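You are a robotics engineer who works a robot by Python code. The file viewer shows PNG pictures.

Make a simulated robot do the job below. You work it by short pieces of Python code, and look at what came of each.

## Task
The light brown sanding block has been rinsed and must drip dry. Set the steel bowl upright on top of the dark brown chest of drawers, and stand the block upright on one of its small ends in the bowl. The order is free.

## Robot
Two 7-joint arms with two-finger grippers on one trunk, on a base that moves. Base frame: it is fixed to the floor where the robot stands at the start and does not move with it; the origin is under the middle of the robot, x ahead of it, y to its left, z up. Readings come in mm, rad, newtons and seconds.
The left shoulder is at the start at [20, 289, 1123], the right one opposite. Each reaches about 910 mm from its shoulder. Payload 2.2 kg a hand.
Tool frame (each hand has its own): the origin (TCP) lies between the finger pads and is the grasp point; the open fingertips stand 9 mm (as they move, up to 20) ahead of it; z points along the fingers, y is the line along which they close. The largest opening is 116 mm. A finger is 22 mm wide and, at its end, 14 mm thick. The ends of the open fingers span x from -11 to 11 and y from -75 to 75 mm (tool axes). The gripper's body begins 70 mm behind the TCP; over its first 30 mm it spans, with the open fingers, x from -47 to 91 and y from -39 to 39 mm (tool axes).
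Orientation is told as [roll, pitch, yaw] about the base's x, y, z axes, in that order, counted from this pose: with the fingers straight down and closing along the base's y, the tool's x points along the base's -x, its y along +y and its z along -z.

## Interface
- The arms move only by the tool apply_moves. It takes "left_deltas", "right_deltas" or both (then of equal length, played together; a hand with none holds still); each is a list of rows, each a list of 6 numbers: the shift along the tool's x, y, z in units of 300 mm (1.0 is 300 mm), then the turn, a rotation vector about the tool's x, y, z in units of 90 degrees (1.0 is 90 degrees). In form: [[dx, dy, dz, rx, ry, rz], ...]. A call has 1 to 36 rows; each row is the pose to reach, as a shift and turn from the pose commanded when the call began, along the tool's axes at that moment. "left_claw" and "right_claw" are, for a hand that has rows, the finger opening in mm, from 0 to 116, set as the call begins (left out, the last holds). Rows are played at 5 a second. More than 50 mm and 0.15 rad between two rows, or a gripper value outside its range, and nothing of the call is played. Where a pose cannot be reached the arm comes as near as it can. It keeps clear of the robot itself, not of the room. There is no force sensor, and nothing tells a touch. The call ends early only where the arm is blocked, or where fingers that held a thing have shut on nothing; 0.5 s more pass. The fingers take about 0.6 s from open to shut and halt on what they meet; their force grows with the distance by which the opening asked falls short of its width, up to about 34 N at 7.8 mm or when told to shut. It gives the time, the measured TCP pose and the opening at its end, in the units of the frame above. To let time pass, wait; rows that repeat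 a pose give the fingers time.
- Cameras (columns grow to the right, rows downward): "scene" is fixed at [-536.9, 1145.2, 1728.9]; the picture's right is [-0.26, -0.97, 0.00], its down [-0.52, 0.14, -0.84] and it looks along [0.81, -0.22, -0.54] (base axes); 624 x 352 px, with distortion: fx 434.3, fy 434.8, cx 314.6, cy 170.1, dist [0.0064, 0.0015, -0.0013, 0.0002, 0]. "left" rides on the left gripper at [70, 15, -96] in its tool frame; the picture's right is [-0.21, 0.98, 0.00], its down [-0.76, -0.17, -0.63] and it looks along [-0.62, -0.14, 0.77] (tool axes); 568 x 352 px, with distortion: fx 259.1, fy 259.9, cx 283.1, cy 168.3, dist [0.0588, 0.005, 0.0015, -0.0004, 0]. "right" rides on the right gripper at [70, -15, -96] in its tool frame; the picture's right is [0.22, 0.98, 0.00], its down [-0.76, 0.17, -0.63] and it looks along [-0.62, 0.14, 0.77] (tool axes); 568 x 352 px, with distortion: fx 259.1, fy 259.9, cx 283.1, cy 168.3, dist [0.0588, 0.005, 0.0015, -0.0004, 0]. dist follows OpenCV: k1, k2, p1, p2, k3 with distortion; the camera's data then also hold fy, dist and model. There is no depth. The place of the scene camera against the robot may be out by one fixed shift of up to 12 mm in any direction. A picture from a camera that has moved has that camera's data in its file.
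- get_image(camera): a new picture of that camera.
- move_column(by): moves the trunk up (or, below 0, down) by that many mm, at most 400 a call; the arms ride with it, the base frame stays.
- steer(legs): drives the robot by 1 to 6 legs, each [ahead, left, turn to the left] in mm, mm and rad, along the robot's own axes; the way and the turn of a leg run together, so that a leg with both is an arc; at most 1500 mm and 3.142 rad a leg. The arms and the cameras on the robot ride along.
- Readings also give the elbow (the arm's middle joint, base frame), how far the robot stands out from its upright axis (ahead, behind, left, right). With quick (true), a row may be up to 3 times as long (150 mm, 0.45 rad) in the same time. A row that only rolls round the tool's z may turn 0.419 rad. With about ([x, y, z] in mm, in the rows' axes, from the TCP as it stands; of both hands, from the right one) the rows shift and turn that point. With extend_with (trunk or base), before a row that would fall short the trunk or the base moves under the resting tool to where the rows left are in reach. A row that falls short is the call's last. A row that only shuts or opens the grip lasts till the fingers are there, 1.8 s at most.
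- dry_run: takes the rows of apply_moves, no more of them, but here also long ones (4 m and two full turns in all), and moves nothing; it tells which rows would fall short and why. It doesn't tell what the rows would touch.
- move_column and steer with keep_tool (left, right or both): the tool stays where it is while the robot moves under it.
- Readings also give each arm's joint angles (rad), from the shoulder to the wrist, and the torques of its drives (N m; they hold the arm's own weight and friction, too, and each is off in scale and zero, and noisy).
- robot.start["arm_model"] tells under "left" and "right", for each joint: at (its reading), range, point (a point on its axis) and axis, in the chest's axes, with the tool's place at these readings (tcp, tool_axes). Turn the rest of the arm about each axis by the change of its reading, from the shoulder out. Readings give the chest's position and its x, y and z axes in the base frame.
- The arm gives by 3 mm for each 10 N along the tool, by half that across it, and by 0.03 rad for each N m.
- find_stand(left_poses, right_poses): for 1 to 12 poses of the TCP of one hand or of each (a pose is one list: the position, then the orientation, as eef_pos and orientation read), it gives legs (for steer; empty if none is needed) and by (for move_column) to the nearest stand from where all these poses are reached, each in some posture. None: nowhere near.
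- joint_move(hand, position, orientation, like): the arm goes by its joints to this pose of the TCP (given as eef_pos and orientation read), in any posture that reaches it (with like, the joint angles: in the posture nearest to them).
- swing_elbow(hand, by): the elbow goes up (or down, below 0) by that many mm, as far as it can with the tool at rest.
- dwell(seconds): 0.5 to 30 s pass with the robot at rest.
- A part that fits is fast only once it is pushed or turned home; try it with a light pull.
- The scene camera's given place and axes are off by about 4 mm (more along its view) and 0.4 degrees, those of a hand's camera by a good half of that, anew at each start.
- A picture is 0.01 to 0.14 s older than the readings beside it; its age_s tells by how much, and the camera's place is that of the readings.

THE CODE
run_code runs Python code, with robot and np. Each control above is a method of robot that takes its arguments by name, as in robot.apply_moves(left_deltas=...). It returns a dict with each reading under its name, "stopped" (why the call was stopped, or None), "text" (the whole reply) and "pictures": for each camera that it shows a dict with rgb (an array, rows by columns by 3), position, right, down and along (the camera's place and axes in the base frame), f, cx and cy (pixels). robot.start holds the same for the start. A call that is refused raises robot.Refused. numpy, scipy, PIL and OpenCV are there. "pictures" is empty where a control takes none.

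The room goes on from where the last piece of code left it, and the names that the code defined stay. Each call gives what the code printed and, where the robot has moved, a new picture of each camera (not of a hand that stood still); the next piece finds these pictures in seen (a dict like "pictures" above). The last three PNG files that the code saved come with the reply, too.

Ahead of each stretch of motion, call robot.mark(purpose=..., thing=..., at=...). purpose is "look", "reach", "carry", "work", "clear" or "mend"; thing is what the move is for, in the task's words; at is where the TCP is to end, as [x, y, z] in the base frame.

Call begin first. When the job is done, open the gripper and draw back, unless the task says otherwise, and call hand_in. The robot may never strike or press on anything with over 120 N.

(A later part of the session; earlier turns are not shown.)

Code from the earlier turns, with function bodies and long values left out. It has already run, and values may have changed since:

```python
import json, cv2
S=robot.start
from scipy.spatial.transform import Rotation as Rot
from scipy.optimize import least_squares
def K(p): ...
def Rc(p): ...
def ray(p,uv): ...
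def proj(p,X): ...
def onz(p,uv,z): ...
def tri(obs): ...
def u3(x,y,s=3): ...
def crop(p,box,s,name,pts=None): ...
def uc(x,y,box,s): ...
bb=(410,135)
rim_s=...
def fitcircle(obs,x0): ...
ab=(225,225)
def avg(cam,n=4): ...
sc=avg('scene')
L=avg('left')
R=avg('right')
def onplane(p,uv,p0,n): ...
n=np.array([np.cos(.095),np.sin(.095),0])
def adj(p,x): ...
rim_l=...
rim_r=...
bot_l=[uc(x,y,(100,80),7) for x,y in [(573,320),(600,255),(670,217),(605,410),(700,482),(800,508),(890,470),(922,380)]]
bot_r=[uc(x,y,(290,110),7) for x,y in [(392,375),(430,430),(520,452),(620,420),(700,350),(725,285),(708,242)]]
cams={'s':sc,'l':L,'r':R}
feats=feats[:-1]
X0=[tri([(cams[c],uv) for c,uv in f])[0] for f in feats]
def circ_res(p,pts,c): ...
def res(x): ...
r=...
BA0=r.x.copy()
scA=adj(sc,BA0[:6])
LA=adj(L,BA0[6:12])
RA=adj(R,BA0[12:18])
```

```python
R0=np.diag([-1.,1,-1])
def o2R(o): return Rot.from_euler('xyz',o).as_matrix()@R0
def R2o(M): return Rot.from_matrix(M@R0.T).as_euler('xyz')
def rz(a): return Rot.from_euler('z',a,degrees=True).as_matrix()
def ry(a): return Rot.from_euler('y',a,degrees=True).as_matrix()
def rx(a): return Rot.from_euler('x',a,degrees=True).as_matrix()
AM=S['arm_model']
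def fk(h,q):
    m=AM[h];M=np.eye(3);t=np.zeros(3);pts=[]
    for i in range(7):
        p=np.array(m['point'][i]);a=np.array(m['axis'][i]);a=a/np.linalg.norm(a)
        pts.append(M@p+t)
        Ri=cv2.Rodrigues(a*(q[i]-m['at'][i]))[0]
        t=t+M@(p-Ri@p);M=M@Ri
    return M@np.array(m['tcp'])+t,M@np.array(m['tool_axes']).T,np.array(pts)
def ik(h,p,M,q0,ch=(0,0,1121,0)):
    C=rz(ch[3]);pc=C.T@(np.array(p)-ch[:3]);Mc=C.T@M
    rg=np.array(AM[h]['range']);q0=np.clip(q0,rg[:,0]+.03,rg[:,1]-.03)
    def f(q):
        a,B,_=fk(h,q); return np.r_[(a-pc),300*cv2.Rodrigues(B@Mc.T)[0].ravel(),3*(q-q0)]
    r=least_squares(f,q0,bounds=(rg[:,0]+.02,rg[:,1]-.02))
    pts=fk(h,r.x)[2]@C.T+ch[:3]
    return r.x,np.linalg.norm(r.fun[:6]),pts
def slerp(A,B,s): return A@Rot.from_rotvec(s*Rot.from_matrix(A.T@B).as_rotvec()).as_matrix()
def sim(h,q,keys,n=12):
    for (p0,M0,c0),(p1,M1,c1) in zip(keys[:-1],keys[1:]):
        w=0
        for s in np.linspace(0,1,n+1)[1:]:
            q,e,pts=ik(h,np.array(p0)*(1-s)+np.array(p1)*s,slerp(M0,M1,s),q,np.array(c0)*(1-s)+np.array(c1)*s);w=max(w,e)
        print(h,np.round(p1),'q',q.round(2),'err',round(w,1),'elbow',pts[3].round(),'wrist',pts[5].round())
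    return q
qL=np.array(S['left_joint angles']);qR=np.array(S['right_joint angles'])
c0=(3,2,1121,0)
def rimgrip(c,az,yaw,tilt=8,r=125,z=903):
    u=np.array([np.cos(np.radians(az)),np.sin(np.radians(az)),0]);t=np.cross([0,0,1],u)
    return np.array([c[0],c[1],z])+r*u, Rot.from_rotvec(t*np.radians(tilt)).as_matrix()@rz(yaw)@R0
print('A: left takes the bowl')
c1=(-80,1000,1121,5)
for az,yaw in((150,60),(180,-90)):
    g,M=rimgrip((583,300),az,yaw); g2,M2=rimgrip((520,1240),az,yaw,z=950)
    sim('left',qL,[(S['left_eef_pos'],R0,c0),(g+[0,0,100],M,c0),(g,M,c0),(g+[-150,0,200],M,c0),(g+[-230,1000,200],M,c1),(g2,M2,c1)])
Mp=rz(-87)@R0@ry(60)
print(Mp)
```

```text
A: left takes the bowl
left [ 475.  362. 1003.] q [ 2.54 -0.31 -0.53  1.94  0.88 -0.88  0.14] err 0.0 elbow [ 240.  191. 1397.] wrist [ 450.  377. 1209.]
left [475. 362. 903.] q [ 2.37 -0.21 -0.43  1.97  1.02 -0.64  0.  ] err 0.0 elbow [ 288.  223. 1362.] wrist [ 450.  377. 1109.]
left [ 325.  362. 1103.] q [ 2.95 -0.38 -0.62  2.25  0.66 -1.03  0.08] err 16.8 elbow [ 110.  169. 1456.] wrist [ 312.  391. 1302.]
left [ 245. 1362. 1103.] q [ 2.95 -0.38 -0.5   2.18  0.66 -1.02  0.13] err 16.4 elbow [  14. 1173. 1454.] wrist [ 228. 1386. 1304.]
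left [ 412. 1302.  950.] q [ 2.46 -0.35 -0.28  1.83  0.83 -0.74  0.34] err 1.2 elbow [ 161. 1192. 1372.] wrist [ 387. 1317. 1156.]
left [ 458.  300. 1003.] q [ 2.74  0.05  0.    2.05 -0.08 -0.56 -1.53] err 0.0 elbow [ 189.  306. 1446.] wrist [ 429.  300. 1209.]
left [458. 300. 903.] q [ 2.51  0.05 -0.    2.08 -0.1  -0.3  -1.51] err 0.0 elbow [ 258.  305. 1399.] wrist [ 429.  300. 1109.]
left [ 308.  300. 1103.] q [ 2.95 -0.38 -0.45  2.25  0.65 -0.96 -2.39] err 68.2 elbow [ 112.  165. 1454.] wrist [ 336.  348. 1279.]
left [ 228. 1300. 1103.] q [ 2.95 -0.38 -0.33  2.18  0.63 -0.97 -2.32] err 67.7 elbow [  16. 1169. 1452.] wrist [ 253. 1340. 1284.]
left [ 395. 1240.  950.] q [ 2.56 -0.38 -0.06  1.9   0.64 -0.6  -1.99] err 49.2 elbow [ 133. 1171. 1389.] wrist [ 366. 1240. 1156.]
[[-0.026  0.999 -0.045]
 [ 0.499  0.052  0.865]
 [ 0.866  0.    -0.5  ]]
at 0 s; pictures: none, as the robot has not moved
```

```python
cage_s=[u3(*q) for q in [(1200,272),(1245,298),(1275,360),(1284,420),(1270,480),(1228,511),(1160,295),(1138,340)]]
print('fan base',fitcircle([(scA,[u3(*q) for q in[(1070,590),(1100,630),(1165,644),(1225,625),(1242,590)]]),(LA,[u3(*q) for q in[(820,380),(860,290),(960,249),(1060,283),(1098,370),(1060,455)]])],[580,570,800,90]))
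print('fan hub',tri([(scA,u3(1245,392)),(RA,u3(1478,860))]))
for z in(950,1000,1050,1100): print(z,onz(LA,u3(868,407),z).round(),onz(LA,u3(805,540),z).round(),onz(LA,u3(1150,520),z).round(),onz(RA,u3(1520,632),z).round())
def place_R(yaw): return rz(yaw)@R0@ry(-30)
print(place_R(0))
pb=np.array([385,1010,857]);pl=np.array([510,1240,935])
for c1 in((-80,600,1121,5),(-80,700,1121,5)):
    print('left only',c1)
    g,M=rimgrip((583,300),150,60); g2,M2=rimgrip((500,1240),150,60,z=950)
    sim('left',qL,[(S['left_eef_pos'],R0,c0),(g,M,c0),(g+[-130,30,100],M,c0),(g+[-230,c1[1]+30,100],M,c1),(g2,M2,c1),(g2+[0,0,90],M2,c1),(pb+[0,-50,80],Mp,c1),(pb,Mp,c1),(pb+[0,0,100],Mp,c1),(pl+[-40,-40,160],place_R(0),c1),(pl,place_R(0),c1)])
for c1 in((-80,1000,1121,5),(-80,1150,1121,5)):
    print('right block',c1)
    p=rz(5)@np.array(S['right_eef_pos'])+[c1[0],c1[1],0]
    for yaw in(0,-45):
        sim('right',qR,[(p,rz(5)@R0,c1),(pb+[0,-50,80],Mp,c1),(pb,Mp,c1),(pb+[0,0,100],Mp,c1),(pl+[-40,-40,160],place_R(yaw),c1),(pl,place_R(yaw),c1)])
```

```text
fan base (array([625.5, 556.8, 805.6, 105.7]), np.float64(2.29))
fan hub (array([ 627.3,  471.1, 1064.2]), [array([-0.1, -0.7]), array([-0.4, -1.6])])
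950 [540. 503. 950.] [628. 444. 950.] [658. 658. 950.] [551. 523. 950.]
1000 [ 509.  509. 1000.] [ 586.  457. 1000.] [ 612.  643. 1000.] [ 510.  452. 1000.]
1050 [ 479.  515. 1050.] [ 544.  471. 1050.] [ 565.  628. 1050.] [ 469.  380. 1050.]
1100 [ 448.  520. 1100.] [ 502.  484. 1100.] [ 519.  613. 1100.] [ 428.  309. 1100.]
[[-0.866  0.     0.5  ]
 [ 0.     1.     0.   ]
 [-0.5    0.    -0.866]]
left only (-80, 600, 1121, 5)
left [475. 362. 903.] q [ 2.38 -0.19 -0.41  1.97  0.98 -0.62  0.03] err 0.0 elbow [ 287.  230. 1365.] wrist [ 450.  377. 1109.]
left [ 345.  392. 1003.] q [ 2.77 -0.23 -0.57  2.33  0.83 -0.71 -0.1 ] err 0.0 elbow [ 172.  220. 1447.] wrist [ 320.  407. 1209.]
left [ 245.  992. 1003.] q [ 2.78 -0.26 -0.48  2.31  0.83 -0.72 -0.09] err 0.0 elbow [  70.  819. 1445.] wrist [ 220. 1007. 1209.]
left [ 392. 1302.  950.] q [ 2.14  0.36 -0.72  1.12  0.64 -1.1  -0.04] err 0.0 elbow [ 190. 1060. 1284.] wrist [ 367. 1317. 1156.]
left [ 392. 1302. 1040.] q [ 2.24  0.32 -0.81  1.04  0.62 -1.27  0.01] err 0.0 elbow [ 176. 1048. 1316.] wrist [ 367. 1317. 1246.]
left [385 960 937] q [ 2.27 -0.38  0.06  1.73 -0.93 -1.1  -0.6 ] err 0.0 elbow [ 200.  774. 1316.] wrist [ 394.  780. 1041.]
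left [ 385 1010  857] q [ 2.06 -0.31 -0.03  1.69 -1.07 -1.01 -0.47] err 0.0 elbow [ 240.  803. 1260.] wrist [394. 830. 961.]
left [ 385 1010  957] q [ 2.31 -0.28  0.03  1.78 -1.03 -1.08 -0.61] err 0.0 elbow [ 199.  811. 1335.] wrist [ 394.  830. 1061.]
left [ 470 1200 1095] q [ 2.66  0.64 -0.02  1.42 -0.43 -0.7  -0.3 ] err 0.0 elbow [  53. 1117. 1368.] wrist [ 366. 1200. 1275.]
left [ 510 1240  935] q [ 2.24  0.74  0.13  1.23 -0.41 -0.53 -0.43] err 0.0 elbow [ 120. 1149. 1269.] wrist [ 406. 1240. 1115.]
left only (-80, 700, 1121, 5)
left [475. 362. 903.] q [ 2.38 -0.19 -0.41  1.97  0.98 -0.62  0.03] err 0.0 elbow [ 287.  230. 1365.] wrist [ 450.  377. 1109.]
left [ 345.  392. 1003.] q [ 2.77 -0.23 -0.57  2.33  0.83 -0.71 -0.1 ] err 0.0 elbow [ 172.  220. 1447.] wrist [ 320.  407. 1209.]
left [ 245. 1092. 1003.] q [ 2.78 -0.26 -0.48  2.31  0.83 -0.72 -0.09] err 0.0 elbow [  70.  919. 1445.] wrist [ 220. 1107. 1209.]
left [ 392. 1302.  950.] q [ 2.26  0.15 -0.67  1.46  0.7  -0.94 -0.04] err 0.0 elbow [ 194. 1087. 1332.] wrist [ 367. 1317. 1156.]
left [ 392. 1302. 1040.] q [ 2.37  0.11 -0.75  1.4   0.64 -1.12  0.03] err 0.0 elbow [ 172. 1069. 1365.] wrist [ 367. 1317. 1246.]
left [385 960 937] q [ 2.23 -0.38  0.31  1.61 -0.94 -1.37 -0.51] err 0.0 elbow [ 204.  867. 1306.] wrist [ 394.  780. 1041.]
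left [ 385 1010  857] q [ 2.04 -0.31  0.23  1.6  -1.08 -1.28 -0.39] err 0.0 elbow [ 241.  897. 1254.] wrist [394. 830. 961.]
left [ 385 1010  957] q [ 2.28 -0.25  0.31  1.69 -1.05 -1.36 -0.51] err 0.0 elbow [ 204.  912. 1328.] wrist [ 394.  830. 1061.]
left [ 470 1200 1095] q [ 2.71  0.59  0.11  1.64 -0.69 -0.63  0.08] err 0.0 elbow [  48. 1198. 1387.] wrist [ 366. 1200. 1275.]
left [ 510 1240  935] q [ 2.32  0.65  0.16  1.5  -0.74 -0.39  0.03] err 0.0 elbow [ 125. 1223. 1301.] wrist [ 406. 1240. 1115.]
right block (-80, 1000, 1121, 5)
right [385 960 937] q [ 1.67  0.82  1.21  1.95  2.47  0.44 -1.11] err 0.0 elbow [ 252.  490. 1138.] wrist [ 394.  780. 1041.]
right [ 385 1010  857] q [ 1.5   0.66  1.21  1.83  2.43  0.32 -1.17] err 0.0 elbow [ 282.  539. 1089.] wrist [394. 830. 961.]
right [ 385 1010  957] q [ 1.74  0.69  1.19  1.92  2.48  0.37 -1.01] err 0.0 elbow [ 277.  530. 1160.] wrist [ 394.  830. 1061.]
right [ 470 1200 1095] q [ 2.19 -0.38  1.08  0.94  1.96  1.25 -1.83] err 0.0 elbow [ 222.  896. 1300.] wrist [ 366. 1200. 1275.]
right [ 510 1240  935] q [ 1.55 -0.38  1.57  0.81  1.04  1.39 -1.82] err 20.1 elbow [ 272.  904. 1116.] wrist [ 398. 1217. 1114.]
right [385 960 937] q [ 1.67  0.82  1.21  1.95  2.47  0.44 -1.11] err 0.0 elbow [ 252.  490. 1138.] wrist [ 394.  780. 1041.]
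right [ 385 1010  857] q [ 1.5   0.66  1.21  1.83  2.43  0.32 -1.17] err 0.0 elbow [ 282.  539. 1089.] wrist [394. 830. 961.]
right [ 385 1010  957] q [ 1.74  0.69  1.19  1.92  2.48  0.37 -1.01] err 0.0 elbow [ 277.  530. 1160.] wrist [ 394.  830. 1061.]
right [ 470 1200 1095] q [ 1.88 -0.38  1.57  0.82  1.38  1.83 -1.17] err 52.1 elbow [ 256.  902. 1224.] wrist [ 372. 1216. 1271.]
right [ 510 1240  935] q [ 1.56 -0.38  1.57  0.82  1.08  1.65 -1.13] err 85.4 elbow [ 272.  904. 1119.] wrist [ 397. 1218. 1118.]
right block (-80, 1150, 1121, 5)
right [385 960 937] q [ 1.69  1.17  1.2   1.94  2.6   0.74 -1.39] err 0.0 elbow [ 160.  555. 1130.] wrist [ 394.  780. 1041.]
right [ 385 1010  857] q [ 1.51  1.01  1.19  1.89  2.61  0.57 -1.5 ] err 0.0 elbow [ 203.  588. 1096.] wrist [394. 830. 961.]
right [ 385 1010  957] q [ 1.75  1.06  1.17  1.98  2.59  0.64 -1.28] err 0.0 elbow [ 189.  576. 1145.] wrist [ 394.  830. 1061.]
right [ 470 1200 1095] q [ 2.3   0.05  1.07  1.53  1.82  1.15 -1.69] err 0.0 elbow [ 242.  896. 1354.] wrist [ 366. 1200. 1275.]
right [ 510 1240  935] q [ 2.03 -0.13  0.91  1.36  1.65  0.96 -1.58] err 0.0 elbow [ 283.  963. 1263.] wrist [ 406. 1240. 1115.]
right [385 960 937] q [ 1.69  1.17  1.2   1.94  2.6   0.74 -1.39] err 0.0 elbow [ 160.  555. 1130.] wrist [ 394.  780. 1041.]
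right [ 385 1010  857] q [ 1.51  1.01  1.19  1.89  2.61  0.57 -1.5 ] err 0.0 elbow [ 203.  588. 1096.] wrist [394. 830. 961.]
right [ 385 1010  957] q [ 1.75  1.06  1.17  1.98  2.59  0.64 -1.28] err 0.0 elbow [ 189.  576. 1145.] wrist [ 394.  830. 1061.]
right [ 470 1200 1095] q [ 2.29 -0.22  0.93  1.17  2.08  1.48 -1.18] err 0.0 elbow [ 226.  989. 1339.] wrist [ 397. 1273. 1275.]
right [ 510 1240  935] q [ 1.94 -0.38  0.81  0.92  1.94  1.36 -1.14] err 0.0 elbow [ 262. 1045. 1221.] wrist [ 437. 1313. 1115.]
at 0 s; pictures: none, as the robot has not moved
```

```python
sil=[uc(x,y,bb,12) for x,y in [(163,410),(178,465),(200,520),(228,570),(260,612),(300,655),(350,700),(400,738),(450,770),(520,800),(600,812),(670,803),(740,780),(800,742),(860,695),(910,650),(950,610),(990,560)]]
sil_l=[uc(x,y,(100,80),7) for x,y in [(600,143),(680,140),(770,150),(850,185),(920,235),(980,300),(1030,380),(1060,450)]]
sil_r=[uc(x,y,(290,110),7) for x,y in [(262,430),(300,360),(360,290),(430,225),(510,180),(600,152),(700,140)]]
for z in range(795,925,10):
    print(z,[round(min(np.linalg.norm(onz(p,uv,z)[:2]-BA0[18:20]) for uv in s)) for p,s in((scA,sil),(LA,sil_l),(RA,sil_r))])
last=dict(S)
cmd={'left':(np.array(S['left_eef_pos']),o2R(S['left_orientation']))}
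def pose(h='left'): return np.array(last[h+'_eef_pos']),o2R(last[h+'_orientation'])
from scipy.interpolate import CubicSpline, PchipInterpolator
from scipy.spatial.transform import RotationSpline
def path(keys,step=35,ang=.11,start=None):
    ks=[start or cmd['left']]+[(np.array(p,float),M) for p,M in keys]
    d=[max(np.linalg.norm(b[0]-a[0])/step,np.linalg.norm(Rot.from_matrix(a[1].T@b[1]).as_rotvec())/ang,.01) for a,b in zip(ks[:-1],ks[1:])]
    t=np.r_[0,np.cumsum(d)]
    ps=PchipInterpolator(t,np.array([k[0] for k in ks]));rs=RotationSpline(t,Rot.from_matrix([k[1] for k in ks]))
    n=max(1,int(np.ceil(t[-1]*1.15)))
    while True:
        s=np.linspace(0,1,n+1);s=.55*s+.45*(1-np.cos(np.pi*s))/2
        Pp=ps(s*t[-1]);Rr=rs(s*t[-1])
        if np.linalg.norm(np.diff(Pp,axis=0),axis=1).max()<48 and (Rr[:-1].inv()*Rr[1:]).magnitude().max()<.145:break
        n+=1
    return list(zip(Pp[1:],Rr[1:].as_matrix()))
def rows(pp):
    p0,M0=cmd['left']
    return [[float(v) for v in np.r_[M0.T@(p-p0)/300,Rot.from_matrix(M0.T@M).as_rotvec()/(np.pi/2)]] for p,M in pp]
def show(r):
    print('stopped',r['stopped'])
    for k in('t','left_eef_pos','left_orientation','left_gripper_width','left_joint angles','left_joint torques','left_elbow','right_eef_pos','robot x, y, heading','chest position','stands out'): print(' ',k,r.get(k))
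def go(pp,claw=None):
    global last
    kw={} if claw is None else {'left_claw':claw}
    r=robot.apply_moves(left_deltas=rows(pp),**kw);last=r;cmd['left']=pp[-1];show(r)
    p,M=pose();print('  err',(p-pp[-1][0]).round(1),Rot.from_matrix(M@pp[-1][1].T).as_rotvec().round(3));return r
g,Mg=rimgrip((583,300),150,60,tilt=10,r=123,z=902)
pre=g-70*Mg[:,2]
pp=path([((405,420,1120),slerp(R0,Mg,.6)),(pre,Mg)])
print(len(pp),pre);print(robot.dry_run(left_deltas=rows(pp))['text'])
```

```text
795 [40, 77, 63]
805 [52, 83, 70]
815 [63, 88, 77]
825 [73, 93, 84]
835 [83, 97, 89]
845 [93, 101, 95]
855 [100, 105, 101]
865 [106, 110, 108]
875 [110, 114, 113]
885 [115, 117, 117]
895 [119, 120, 122]
905 [121, 123, 126]
915 [126, 127, 131]
13 [465.952 367.578 970.937]
every row is in reach
at 0 s; pictures: scene
```

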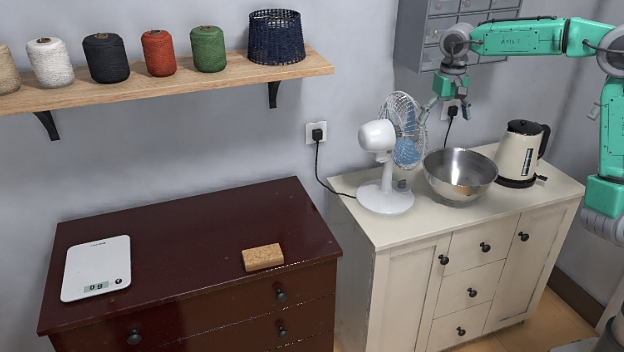

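```python
g,Mg=rimgrip((583,300),150,60,tilt=17,r=121,z=902)
pre=g-70*Mg[:,2]
pp=path([((400,425,1120),slerp(R0,Mg,.6)),(pre,Mg)])
d=robot.dry_run(left_deltas=rows(pp))['text'];print(d)
if 'every row' in d:
    robot.mark(purpose='reach',thing='steel bowl',at=[float(v) for v in g])
    r1=go(pp,claw=55)
```

```text
every row is in reach
stopped None
  t 3.8
  left_eef_pos [460.6, 370.7, 969.7]
  left_orientation [-0.291, 0.002, 1.048]
  left_gripper_width 54.2
  left_joint angles [2.58, -0.187, -0.478, 2.1, 1.101, -0.693, -0.161]
  left_joint torques [12.03, -1.9, -3.61, -4.19, 0.19, 0.27, -0.04]
  left_elbow [232.8, 235.9, 1411.0]
  right_eef_pos [326.7, 33.0, 1209.4]
  robot x, y, heading [1.6, -3.3, 0.002]
  chest position [5.0, 1.1, 1121.8]
  stands out [504.0, 274.0, 457.0, 362.0]
  err [ 0.1 -0.   0.8] [0.001 0.006 0.001]
at 4 s; pictures: scene, left
```

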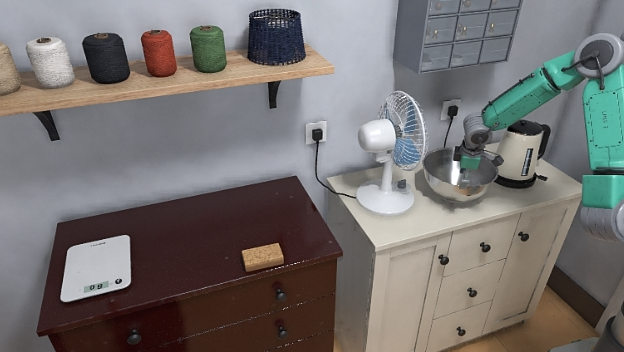

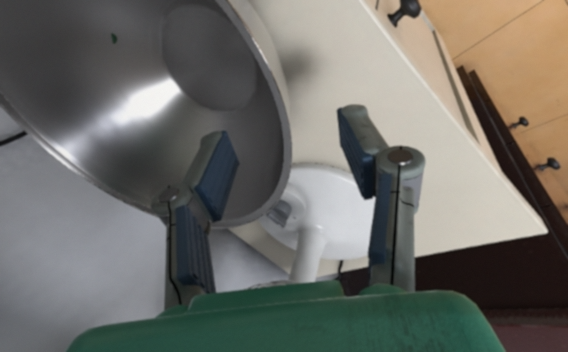

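```python
L1=avg('left',3);R1=avg('right',2);s1=seen['scene']
def circ(c,n=90,M=np.eye(3)):
    a=np.linspace(0,2*np.pi,n,endpoint=False);return np.array(c[:3])+np.c_[c[3]*np.cos(a),c[3]*np.sin(a),0*a]@M.T
def vis(p,X):
    X=np.array(X);Y=(X-p['position'])@Rc(p).T;k=(Y[:,2]>1)&(np.abs(Y[:,0])<1.5*Y[:,2])&(np.abs(Y[:,1])<1.2*Y[:,2]);return proj(p,X[k])
L1A=adj(L1,BA0[6:12])
X=np.r_[circ(BA0[18:22]),circ([BA0[18],BA0[19],BA0[22],BA0[23]],30),BA0[24:].reshape(-1,3)]
crop(L1,(0,0,568,352),3,'a.png',vis(L1,X))
crop(R1,(0,0,568,352),3,'b.png',vis(adj(R1,BA0[12:18]),X))
```

```text
at 4 s; pictures: a.png, b.png
```

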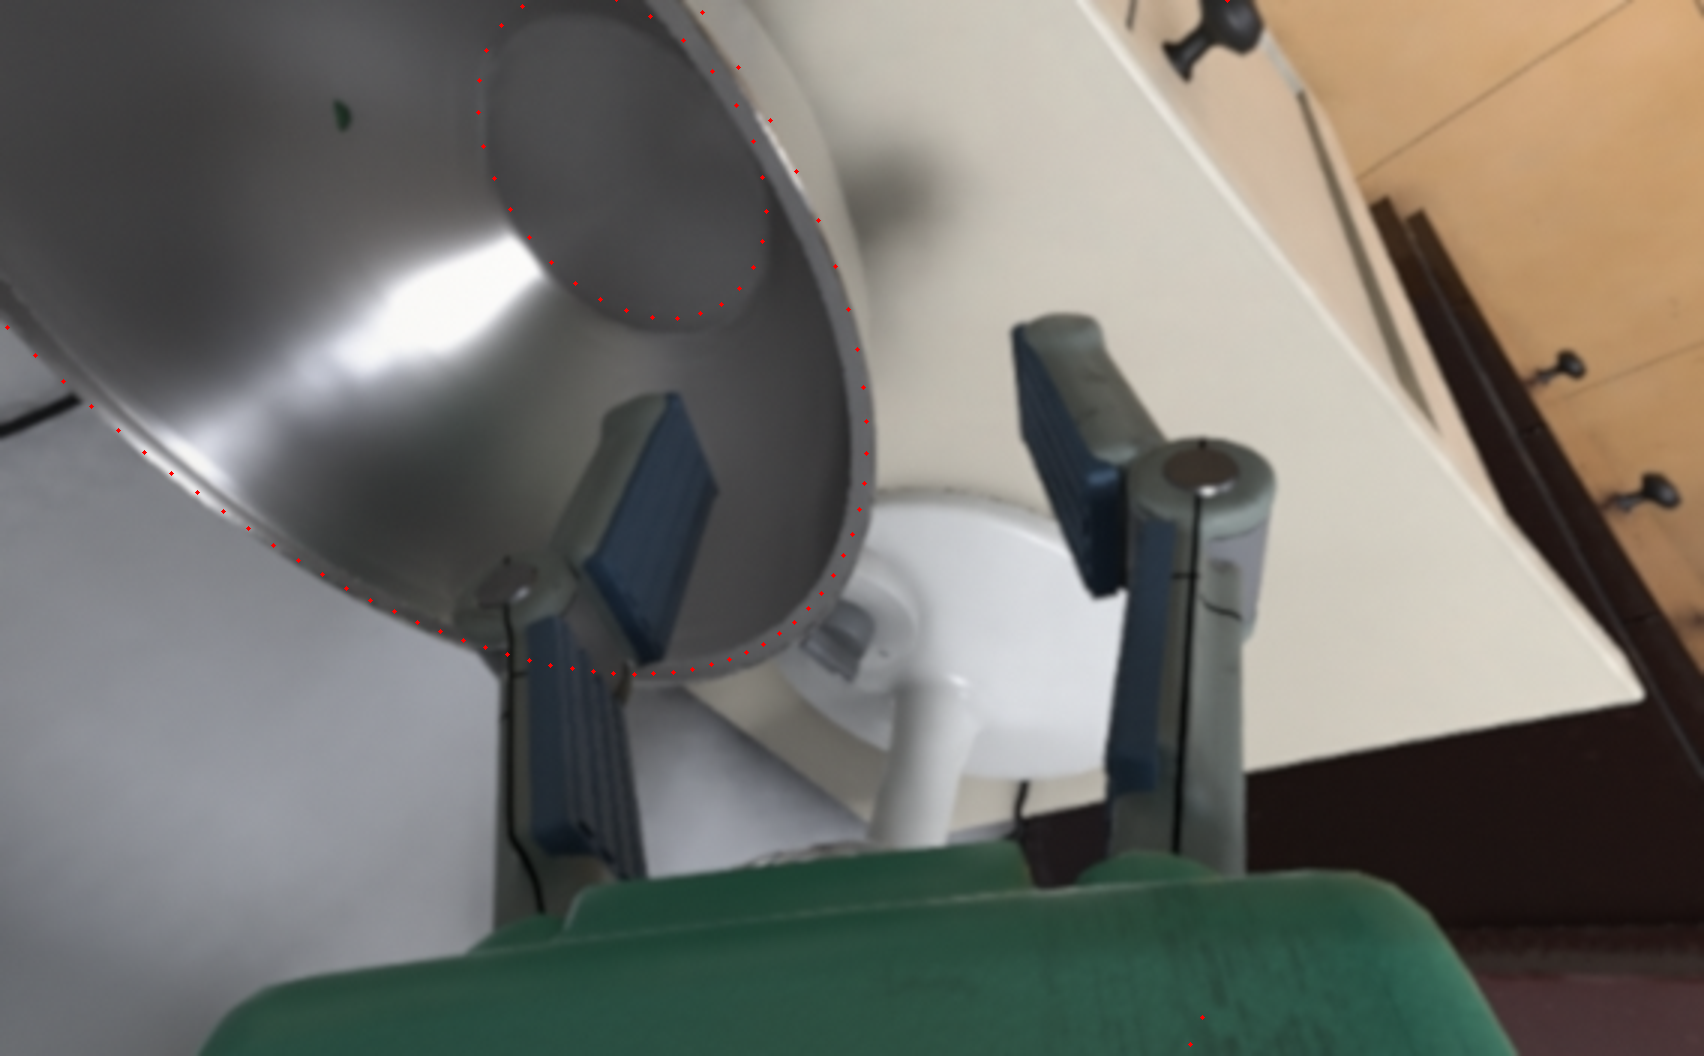

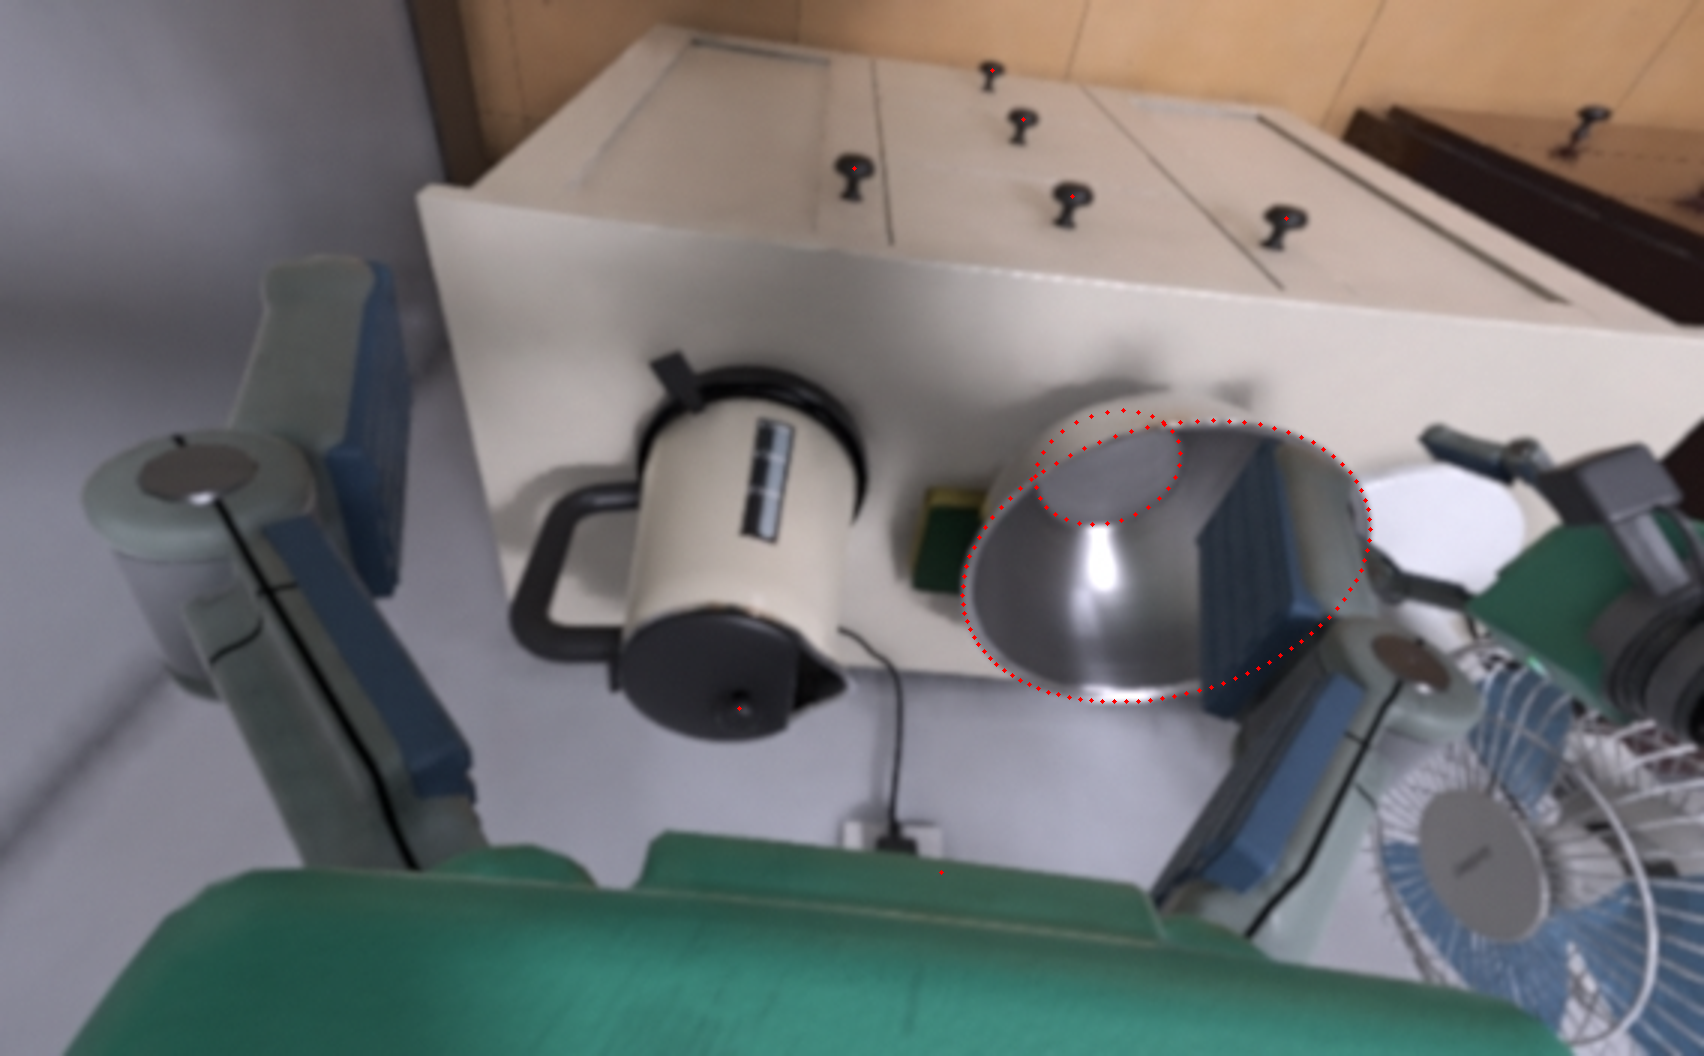

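```python
def mount(p,x):
    q=dict(p);M=Rc(p);q['position']=np.array(p['position'])+M.T@x[:3]
    q['right'],q['down'],q['along']=Rot.from_rotvec(x[3:6]).as_matrix().T@M;return q
rim_l1=[u3(*q) for q in [(692,5),(768,118),(822,220),(858,320),(876,440),(866,535),(830,605),(770,660),(690,684),(420,627),(300,566),(200,496),(100,410),(10,325)]]
bot_l1=[u3(*q) for q in [(486,130),(497,62),(535,22),(590,17),(650,32),(500,195),(545,268),(610,318),(680,333),(740,305),(768,240)]]
feats2=feats[:8]+[[('s',u3(1128,742)),('l1',u3(1640,697))],[('s',u3(843,886)),('l1',u3(1660,490))],[('s',u3(847,999)),('l1',u3(1570,364))]]
print([tri([({'s':scA,'l1':L1}[k],uv) for k,uv in f]) for f in feats2[8:]])
def camsB(x):
    return {'s':adj(sc,x[:6]),'l':adj(mount(L,x[6:12]),x[24:30]),'r':mount(R,x[12:18]),'l1':adj(mount(L1,x[6:12]),x[30:36])}
C=camsB(np.zeros(40));X0=[tri([(C[c],uv) for c,uv in f])[0] for f in feats2]
def res(x):
    C=camsB(x)
    r=[x[0:3]/8,x[3:6]/.006,x[6:9]/2,x[9:12]/.004,x[12:15]/2.5,x[15:18]/.004,x[24:27]/.7,x[27:30]/.0015,x[30:33]/.7,x[33:36]/.0015]
    for k,pts,s in(('s',rim_s,.7),('l',rim_l,.7),('r',rim_r,.7),('l1',rim_l1,1)): r.append(circ_res(C[k],pts,x[18:22])/s)
    for k,pts in(('l',bot_l),('r',bot_r),('l1',bot_l1)): r.append(circ_res(C[k],pts,[x[18],x[19],x[22],x[23]])/.8)
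    for j,f in enumerate(feats2):
        for k,uv in f: r.append((proj(C[k],x[36+3*j:39+3*j])[0]-uv)/.7)
    return np.concatenate(r)
s6=[1,1,1,.001,.001,.001]
r=least_squares(res,np.r_[np.zeros(18),BA0[18:24],np.zeros(12),np.ravel(X0)],x_scale=np.r_[s6*3,np.ones(6),s6*2,np.ones(3*len(X0))],loss='soft_l1')
BA=r.x.copy();print(BA[:36].reshape(-1,6));print(BA[36:].reshape(-1,3));print(r.fun.round(1))
C=camsB(BA);scA=C['s'];mL=BA[6:12];mR=BA[12:18]
p,M=pose()
for cam in(L1,mount(L1,mL)):
  for uv,y in(((675,393),-27.1),((718,487),-27.1),((590,567),-27.1),((660,660),-27.1),((1012,330),27.1),((1022,440),27.1),((1088,475),27.1),((1095,598),27.1)):
    print(uv,(M.T@(onplane(cam,u3(*uv),p+y*M[:,1],M[:,1])-p)).round(1),(M.T@(onplane(cam,u3(*uv),p+(10.5 if uv in((675,393),(590,567),(1012,330),(1088,475)) else -10.5)*M[:,0],M[:,0])-p)).round(1))
```

```text
[(array([392. , 685.8, 798.8]), [array([-0.4, -0.6]), array([ 1.4, -1.7])]), (array([398.7, 933.2, 546.6]), [array([19. , 19.6]), array([-22.8,  40. ])]), (array([394.7, 937. , 369.3]), [array([17.6, 16.1]), array([-17.1,  31.7])])]
[[-11.647  -7.318  13.602  -0.006   0.003   0.001]
 [  0.509  -3.371  -1.097   0.002  -0.012   0.001]
 [  0.983   1.875   1.881   0.     -0.      0.   ]
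 [581.293 299.431 924.025 129.788 800.933  55.821]
 [  0.006   0.14   -0.09   -0.      0.      0.001]
 [ -0.103  -0.21    0.054   0.      0.     -0.002]]
[[ 437.001   58.782  658.541]
 [ 421.377  233.994  658.886]
 [ 404.595  409.287  656.437]
 [ 420.372  233.515  422.961]
 [ 419.495  232.462  186.176]
 [ 672.496  893.781  831.616]
 [ 706.29   940.243  829.74 ]
 [ 628.819   34.508 1035.106]
 [ 396.876  681.178  798.114]
 [ 339.778 1004.354  374.355]
 [ 354.263  794.471  445.807]]
[-1.5 -0.9  1.7 -1.   0.5  0.1  0.3 -1.7 -0.5  0.5 -2.9  0.4  0.4  0.8  0.8  0.  -0.   0.1  0.   0.2 -0.1 -0.3  0.2  0.7 -0.1 -0.3  0.1  0.3  0.
 -1.6  0.3 -1.2 -1.  -0.4  0.2  0.8  0.7  0.4 -0.2 -0.6  0.1  0.2  0.3  0.3 -0.1 -0.   0.6 -2.4 -2.5 -0.5  1.   2.1 -0.6 -1.  -0.5 -0.4 -0.6  0.3
  0.1  0.8  0.7  0.5 -0.4  0.2  0.2 -0.2 -0.   0.3  0.2  0.7 -0.8  0.2  0.6  1.1  0.   0.3  0.3  0.5  0.3 -0.5 -0.4 -1.   0.3  0.3 -0.5  0.4  0.1
 -0.7  0.1  0.7  1.   0.7 -0.7 -1.5  0.2  0.4  0.2 -0.1  0.2 -0.6 -2.1 -1.8  0.1  0.2 -0.6 -0.3  0.1 -1.5  0.4  0.4  1.1  1.1  0.6 -0.3 -0.2  0.2
  0.1  0.1  0.3  0.1 -0.2 -0.3 -0.1 -0.1  0.2  0.  -0.3 -0.1 -0.  -0.1  0.   0.  -0.  -0.3 -0.  -0.1  0.2  0.1 -0.3 -0.4 -0.2 -0.1 -0.3 -0.2 -0.
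 -0.2 -0.4 -0.1 -0.2 -0.3 -0.6 -0.1 -0.3  1.7  1.5  0.2  0.4  0.1  0.2 -0.9 -3.6  0.2 -0.4  3.4 98.7 -0.3  2.4 84.   1.9 -0.2  1.1]
(675, 393) [  9.1 -27.1  18.8] [ 10.5 -26.1  16.2]
(718, 487) [-13.1 -27.1  20.6] [-10.5 -25.7  16.9]
(590, 567) [ 14.  -27.1 -29.1] [ 10.5 -29.8 -24.9]
(660, 660) [ -7.3 -27.1 -25.9] [-10.5 -28.9 -23. ]
(1012, 330) [23.7 27.1 -9.5] [10.5 29.9 15.2]
(1022, 440) [ 7.  27.1 -9.2] [-10.5  29.8  14.9]
(1088, 475) [ 32.3  27.1 -49.9] [ 10.5  32.7 -23.3]
(1095, 598) [ 19.8  27.1 -50.9] [-10.5  33.  -23.4]
(675, 393) [ 13.3 -27.1  19.4] [ 10.5 -29.2  24.8]
(718, 487) [ -8.4 -27.1  20.7] [-10.5 -28.3  23.7]
(590, 567) [ 17.5 -27.1 -27.6] [ 10.5 -32.8 -19.2]
(660, 660) [ -3.6 -27.1 -24.7] [-10.5 -31.2 -18.4]
(1012, 330) [27.8 27.1 -9.4] [10.5 30.4 23.2]
(1022, 440) [10.3 27.1 -7.5] [-10.5  29.9  21.3]
(1088, 475) [ 37.6  27.1 -51.1] [ 10.5  33.6 -17.6]
(1095, 598) [ 25.4  27.1 -51.5] [-10.5  33.5 -18.8]
at 4 s; pictures: none, as the robot has not moved
```

```python
feats2=feats2[:9];X0=X0[:9]
r=least_squares(res,np.r_[np.zeros(18),BA0[18:24],np.zeros(12),np.ravel(X0)],x_scale=np.r_[s6*3,np.ones(6),s6*2,np.ones(3*len(X0))])
BA=r.x.copy();print(BA[:36].reshape(-1,6));print(BA[36:].reshape(-1,3));print(r.fun.round(1))
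print('sd',np.sqrt(np.diag(np.linalg.inv(r.jac.T@r.jac))).round(3))
C=camsB(BA);scA=C['s'];mL=BA[6:12];mR=BA[12:18]
cam=mount(L1,mL)
for uv,y in(((675,393),-27.1),((718,487),-27.1),((590,567),-27.1),((660,660),-27.1),((1012,330),27.1),((1022,440),27.1),((1088,475),27.1),((1095,598),27.1)):
    print(uv,(M.T@(onplane(cam,u3(*uv),p+(10.5 if uv in((675,393),(590,567),(1012,330),(1088,475)) else -10.5)*M[:,0],M[:,0])-p)).round(1))
```

```text
[[ -4.469  -2.073  10.24   -0.003  -0.     -0.007]
 [ -1.492  -2.067  -1.764   0.003  -0.003  -0.   ]
 [  1.34    2.318   3.639  -0.001   0.001   0.002]
 [583.305 301.011 923.404 129.833 799.016  56.26 ]
 [ -0.296  -0.054   0.126  -0.001   0.     -0.   ]
 [  0.039  -0.102  -0.098  -0.      0.      0.   ]]
[[ 439.708   60.877  656.023]
 [ 423.539  236.397  657.926]
 [ 406.36   411.708  656.39 ]
 [ 422.868  236.916  421.859]
 [ 422.249  236.897  185.589]
 [ 668.96   894.795  838.406]
 [ 701.954  940.821  837.286]
 [ 631.705   35.713 1033.563]
 [ 393.614  685.439  796.934]]
[-0.6 -0.3  1.3 -0.5 -0.  -1.1 -0.7 -1.  -0.9  0.7 -0.6 -0.1  0.5  0.9  1.5 -0.3  0.4  0.5 -0.4 -0.1  0.2 -0.3  0.  -0.3  0.1 -0.1 -0.1 -0.2  0.3
  0.1 -0.  -1.3 -1.  -0.4  0.1  0.7  0.6  0.2 -0.3 -0.5  0.3  0.4  0.3  0.3 -0.2 -0.3  0.8 -2.1 -2.2 -0.2  1.   1.9 -0.9 -1.4 -0.8 -0.5 -0.6  0.4
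  0.2  0.7  0.7  0.5 -0.4  0.2  0.2 -0.2 -0.   0.3  0.4  1.  -0.8  0.3  0.8  1.4  0.3  0.3  0.2  0.4  0.2 -0.3 -0.  -0.4  0.9  0.7 -0.7  0.2 -0.2
 -0.9  0.   0.4  0.6  0.2 -0.8 -1.4  0.4  0.5  0.1 -0.4  0.2 -0.2 -1.6 -1.4  0.3  0.  -0.4  0.2  0.8 -1.1  0.6  0.3  0.8  0.8  0.3 -0.5 -0.5  0.2
 -0.1  0.1 -0.1 -0.   0.   0.1 -0.1  0.2  0.2  0.  -0.3  0.6  0.4  0.3  0.5  0.2 -0.2  0.1  0.3 -0.1  0.4  0.2 -0.1 -0.   0.2 -0.3  0.   0.1  0.2
  0.1  0.2  0.1  0.1  0.   0.1  0.   0.   0.8  0.8  0.2  0.2  0.1  0.3 -0.3 -0.4  0.1 -0.2]
sd [5.702 5.545 5.287 0.003 0.003 0.003 1.285 1.39  1.564 0.002 0.003 0.003 1.896 1.671 1.897 0.002 0.003 0.003 1.525 1.227 2.166 0.571 2.742 0.419
 0.67  0.675 0.654 0.001 0.001 0.001 0.671 0.667 0.656 0.001 0.001 0.001 2.15  2.341 4.276 1.911 1.925 3.991 1.788 1.854 3.856 2.363 2.384 5.676
 2.841 2.886 7.625 3.721 3.235 4.265 3.969 3.503 4.267 2.502 2.024 2.419 1.65  2.889 2.823]
(675, 393) [ 10.5 -29.7  22.7]
(718, 487) [-10.5 -28.7  21.9]
(590, 567) [ 10.5 -33.5 -20.9]
(660, 660) [-10.5 -31.9 -19.9]
(1012, 330) [10.5 29.4 21.6]
(1022, 440) [-10.5  29.2  19.7]
(1088, 475) [ 10.5  32.4 -19.2]
(1095, 598) [-10.5  32.5 -20.3]
at 4 s; pictures: none, as the robot has not moved
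```

```python
g,Mg=rimgrip((583.3,301),150,60,tilt=17,r=122.3,z=907)
go(path([(g,Mg)],step=22))
r2=go([cmd['left']],claw=0)
L2=avg('left',3);R2=avg('right',2);G2=pose()
X=np.r_[circ(BA[18:22]),circ([BA[18],BA[19],BA[22],BA[23]],30)]
crop(L2,(0,0,568,352),3,'a.png',vis(mount(L2,mL),X))
crop(R2,(284,90,568,270),5,'b.png',vis(mount(R2,mR),X))
```

```text
stopped None
  t 5.0
  left_eef_pos [477.6, 360.9, 908.8]
  left_orientation [-0.29, 0.003, 1.046]
  left_gripper_width 54.2
  left_joint angles [2.45, -0.115, -0.387, 2.059, 1.223, -0.559, -0.258]
  left_joint torques [13.78, -1.65, -3.07, -3.14, 0.13, 0.26, -0.08]
  left_elbow [275.7, 257.3, 1383.4]
  right_eef_pos [327.5, 34.6, 1210.6]
  robot x, y, heading [1.6, -3.3, 0.002]
  chest position [5.4, 1.4, 1121.7]
  stands out [521.0, 274.0, 445.0, 361.0]
  err [ 0.2 -1.2  1.8] [ 0.001  0.007 -0.001]
stopped None
  t 6.1
  left_eef_pos [477.9, 360.4, 908.8]
  left_orientation [-0.293, 0.006, 1.048]
  left_gripper_width 12.7
  left_joint angles [2.452, -0.11, -0.384, 2.061, 1.229, -0.555, -0.262]
  left_joint torques [13.29, -1.59, -1.88, -3.22, -0.04, 0.29, -0.17]
  left_elbow [273.0, 259.5, 1386.2]
  right_eef_pos [327.5, 34.3, 1210.5]
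  robot x, y, heading [1.6, -3.3, 0.002]
  chest position [5.4, 1.3, 1121.7]
  stands out [507.0, 274.0, 445.0, 361.0]
  err [ 0.5 -1.8  1.8] [-0.003  0.006  0.001]
at 6 s; pictures: scene, left, a.png, b.png
```

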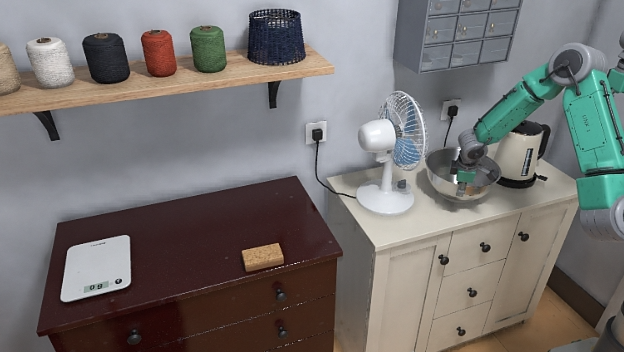

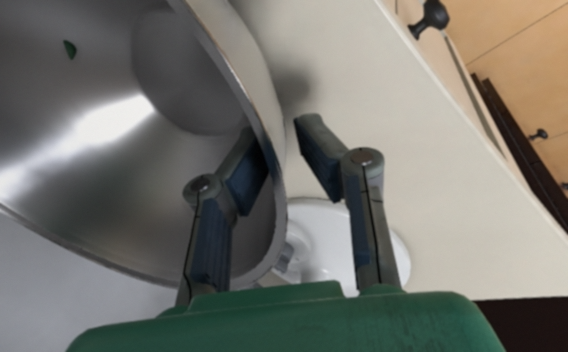

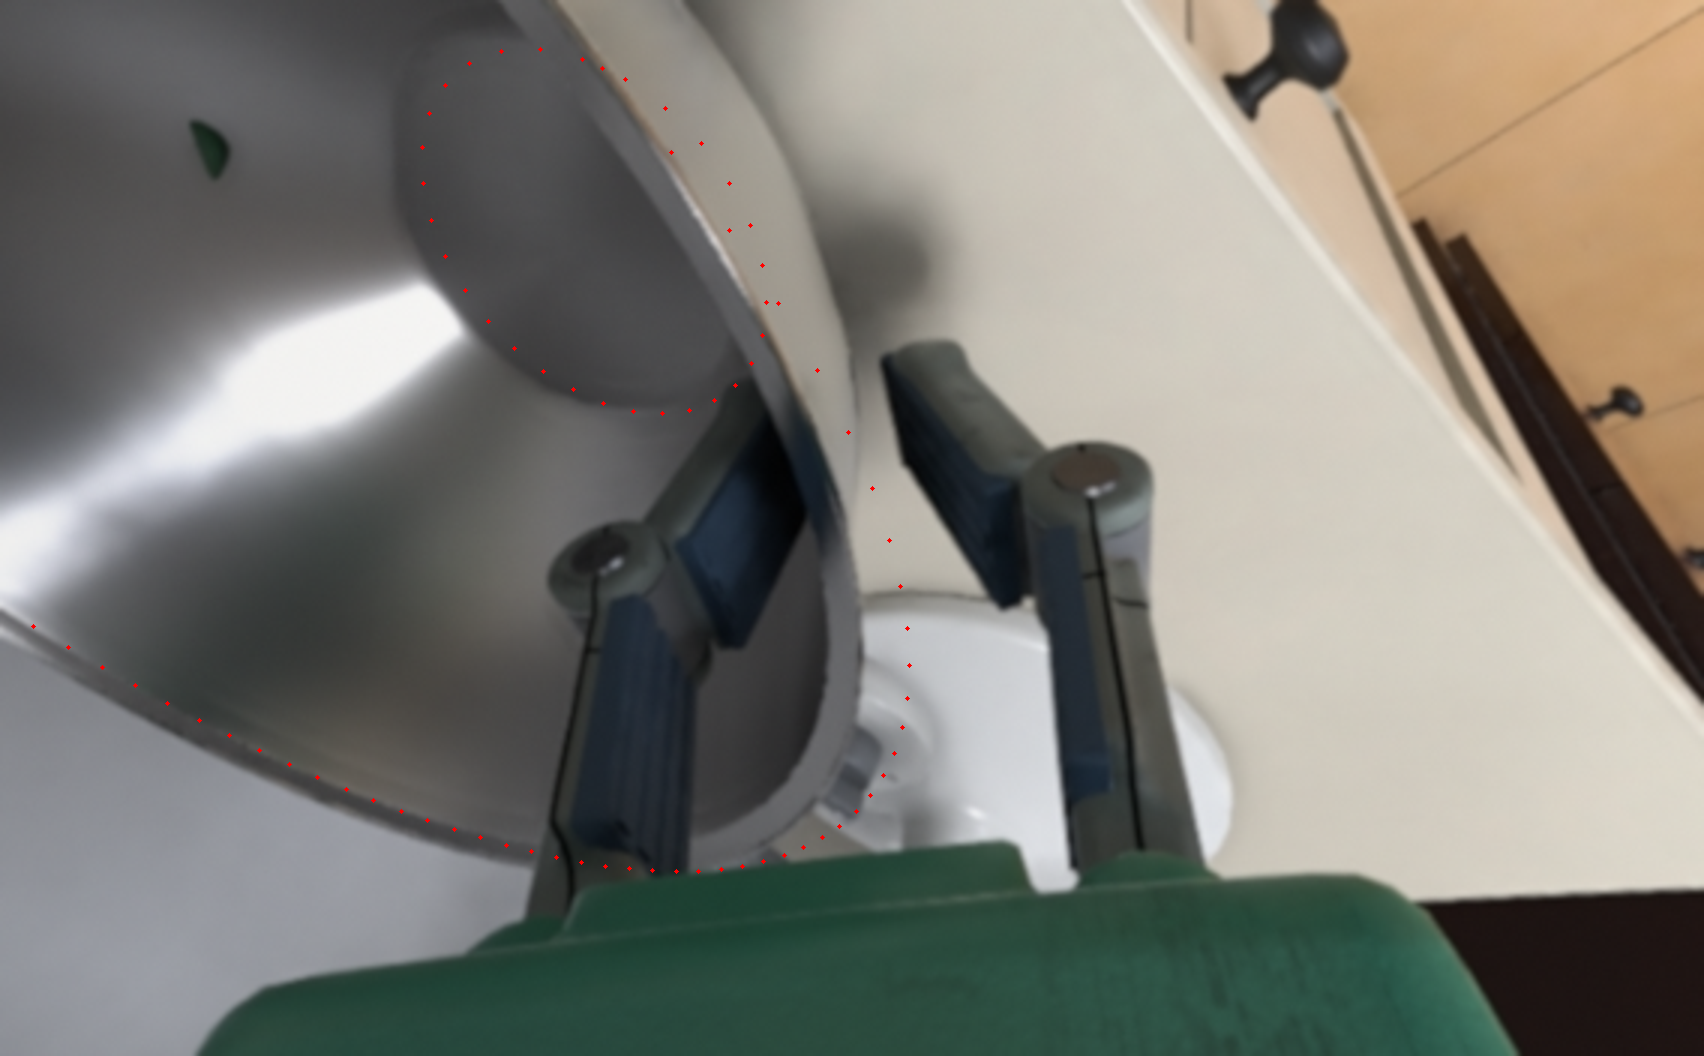

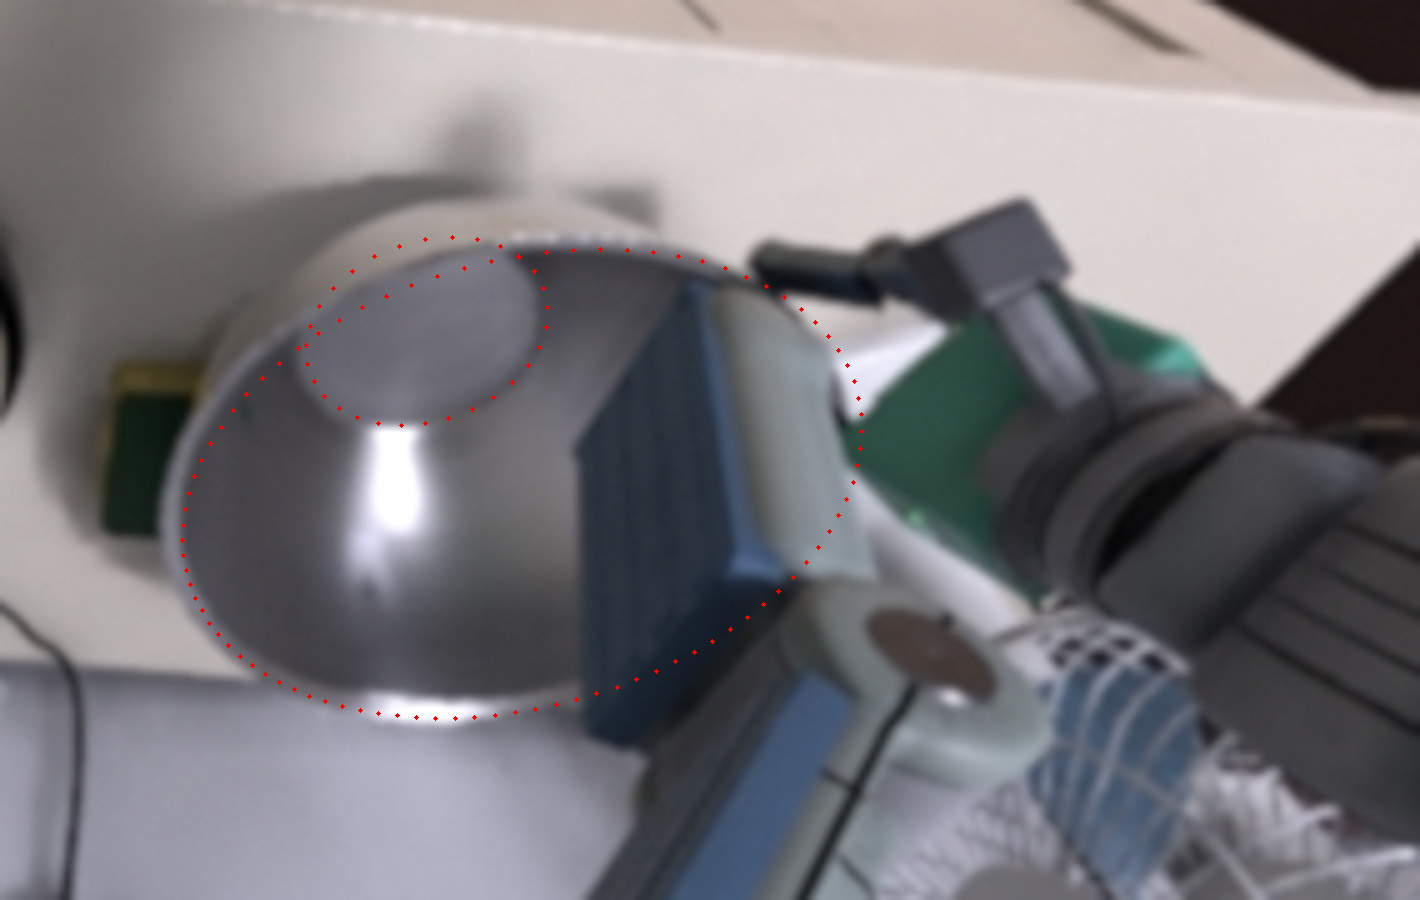

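```python
rr=robot.get_image(camera='left');print(rr['text'])
p,M=pose();cam=mount(L2,mL)
for uv,x in(((882,357),10.5),((905,465),-10.5),((982,490),10.5),((1003,608),-10.5),((678,545),10.5),((745,645),-10.5)):
    print(uv,(M.T@(onplane(cam,u3(*uv),p+x*M[:,0],M[:,0])-p)).round(1))
RB,HB,RF=129.8,124.4,56.3
def cres(p,pts,X):
    Y=(X-p['position'])@Rc(p).T;ok=(Y[:,2]>1)&(np.abs(Y[:,0])<1.6*Y[:,2])&(np.abs(Y[:,1])<1.3*Y[:,2])
    Q=proj(p,X);Q[~ok]=1e5;out=[]
    for uv in pts:
        i=np.argmin(np.linalg.norm(Q-uv,axis=1));t=Q[(i+1)%len(Q)]-Q[i-1];t/=np.linalg.norm(t);e=np.array(uv)-Q[i];out.append(t[0]*e[1]-t[1]*e[0])
    return np.array(out)
def bowlpts(x,n=720):
    B=Rot.from_rotvec([x[3],x[4],0]).as_matrix()
    return circ([*(x[:3]+HB*B[:,2]),RB],n,B),circ([*x[:3],RF],n//2,B)
def fitbowl(obs,x0):
    def f(x):
        a,b=bowlpts(x);return np.concatenate([np.r_[cres(p,ri,a),cres(p,bo,b)] for p,ri,bo in obs])
    r=least_squares(f,x0,x_scale=[1,1,1,.01,.01]);print('bowl floor centre',r.x[:3].round(1),'tilt deg',np.degrees(r.x[3:]).round(1),'rms',np.sqrt(np.mean(r.fun**2)).round(2));return r.x
rim_l2=[u3(*q) for q in [(560,5),(640,115),(720,230),(790,360),(840,490),(860,600),(860,700),(825,795),(760,845),(500,857),(350,810),(180,738),(20,650)]]
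bot_l2=[u3(*q) for q in [(400,150),(410,80),(450,42),(410,230),(470,335),(550,392),(640,410),(700,398)]]
rim_r2=[uc(x,y,(284,90),5) for x,y in [(160,520),(185,430),(250,350),(350,283),(470,243),(580,232),(680,248),(190,610),(270,682),(420,724),(560,705)]]
bot_r2=[uc(x,y,(284,90),5) for x,y in [(293,360),(320,405),(390,425),(470,410),(525,360),(537,310),(515,265)]]
xb2=fitbowl([(cam,rim_l2,bot_l2),(mount(R2,mR),rim_r2,bot_r2)],[583,301,799,0,0])
fitbowl([(cam,rim_l2,bot_l2)],[583,301,799,0,0])
a,b=bowlpts(xb2);T=(a-p)@M;print('rim nearest in tool',T[np.argmin(np.linalg.norm(T,axis=1))])
```

```text
taken
(882, 357) [10.5  5.7 21.6]
(905, 465) [-10.5   5.8  18.8]
(982, 490) [ 10.5  17.6 -18. ]
(1003, 608) [-10.5  18.  -19.2]
(678, 545) [ 10.5 -23.3 -18.9]
(745, 645) [-10.5 -20.4 -19. ]
bowl floor centre [586.  294.5 801.2] tilt deg [ 1.8 -1.5] rms 1.02
bowl floor centre [587.1 294.5 800.9] tilt deg [ 1.6 -1.7] rms 1.03
rim nearest in tool [  0.254  -1.009 -16.553]
at 6 s; pictures: none, as the robot has not moved
```

```python
robot.mark(purpose='carry',thing='steel bowl',at=[414,1281,948])
r3=go(path([(g+[-12,0,95],Mg)],step=18))
L3=avg('left',3);R3=avg('right',2);G3=pose()
crop(L3,(0,0,568,352),3,'a.png')
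crop(R3,(284,90,568,300),5,'b.png')
```

```text
stopped None
  t 8.4
  left_eef_pos [464.9, 361.9, 1005.7]
  left_orientation [-0.293, 0.004, 1.048]
  left_gripper_width 11.1
  left_joint angles [2.653, -0.213, -0.468, 2.075, 0.991, -0.745, -0.028]
  left_joint torques [13.47, -1.43, -3.91, -5.64, 0.84, 0.25, -0.03]
  left_elbow [217.4, 223.2, 1425.8]
  right_eef_pos [327.6, 34.5, 1210.5]
  robot x, y, heading [1.6, -3.3, 0.002]
  chest position [5.4, 1.3, 1122.0]
  stands out [494.0, 274.0, 450.0, 361.0]
  err [-0.5 -0.2  3.7] [-0.002  0.005  0.001]
at 8 s; pictures: scene, left, a.png, b.png
```

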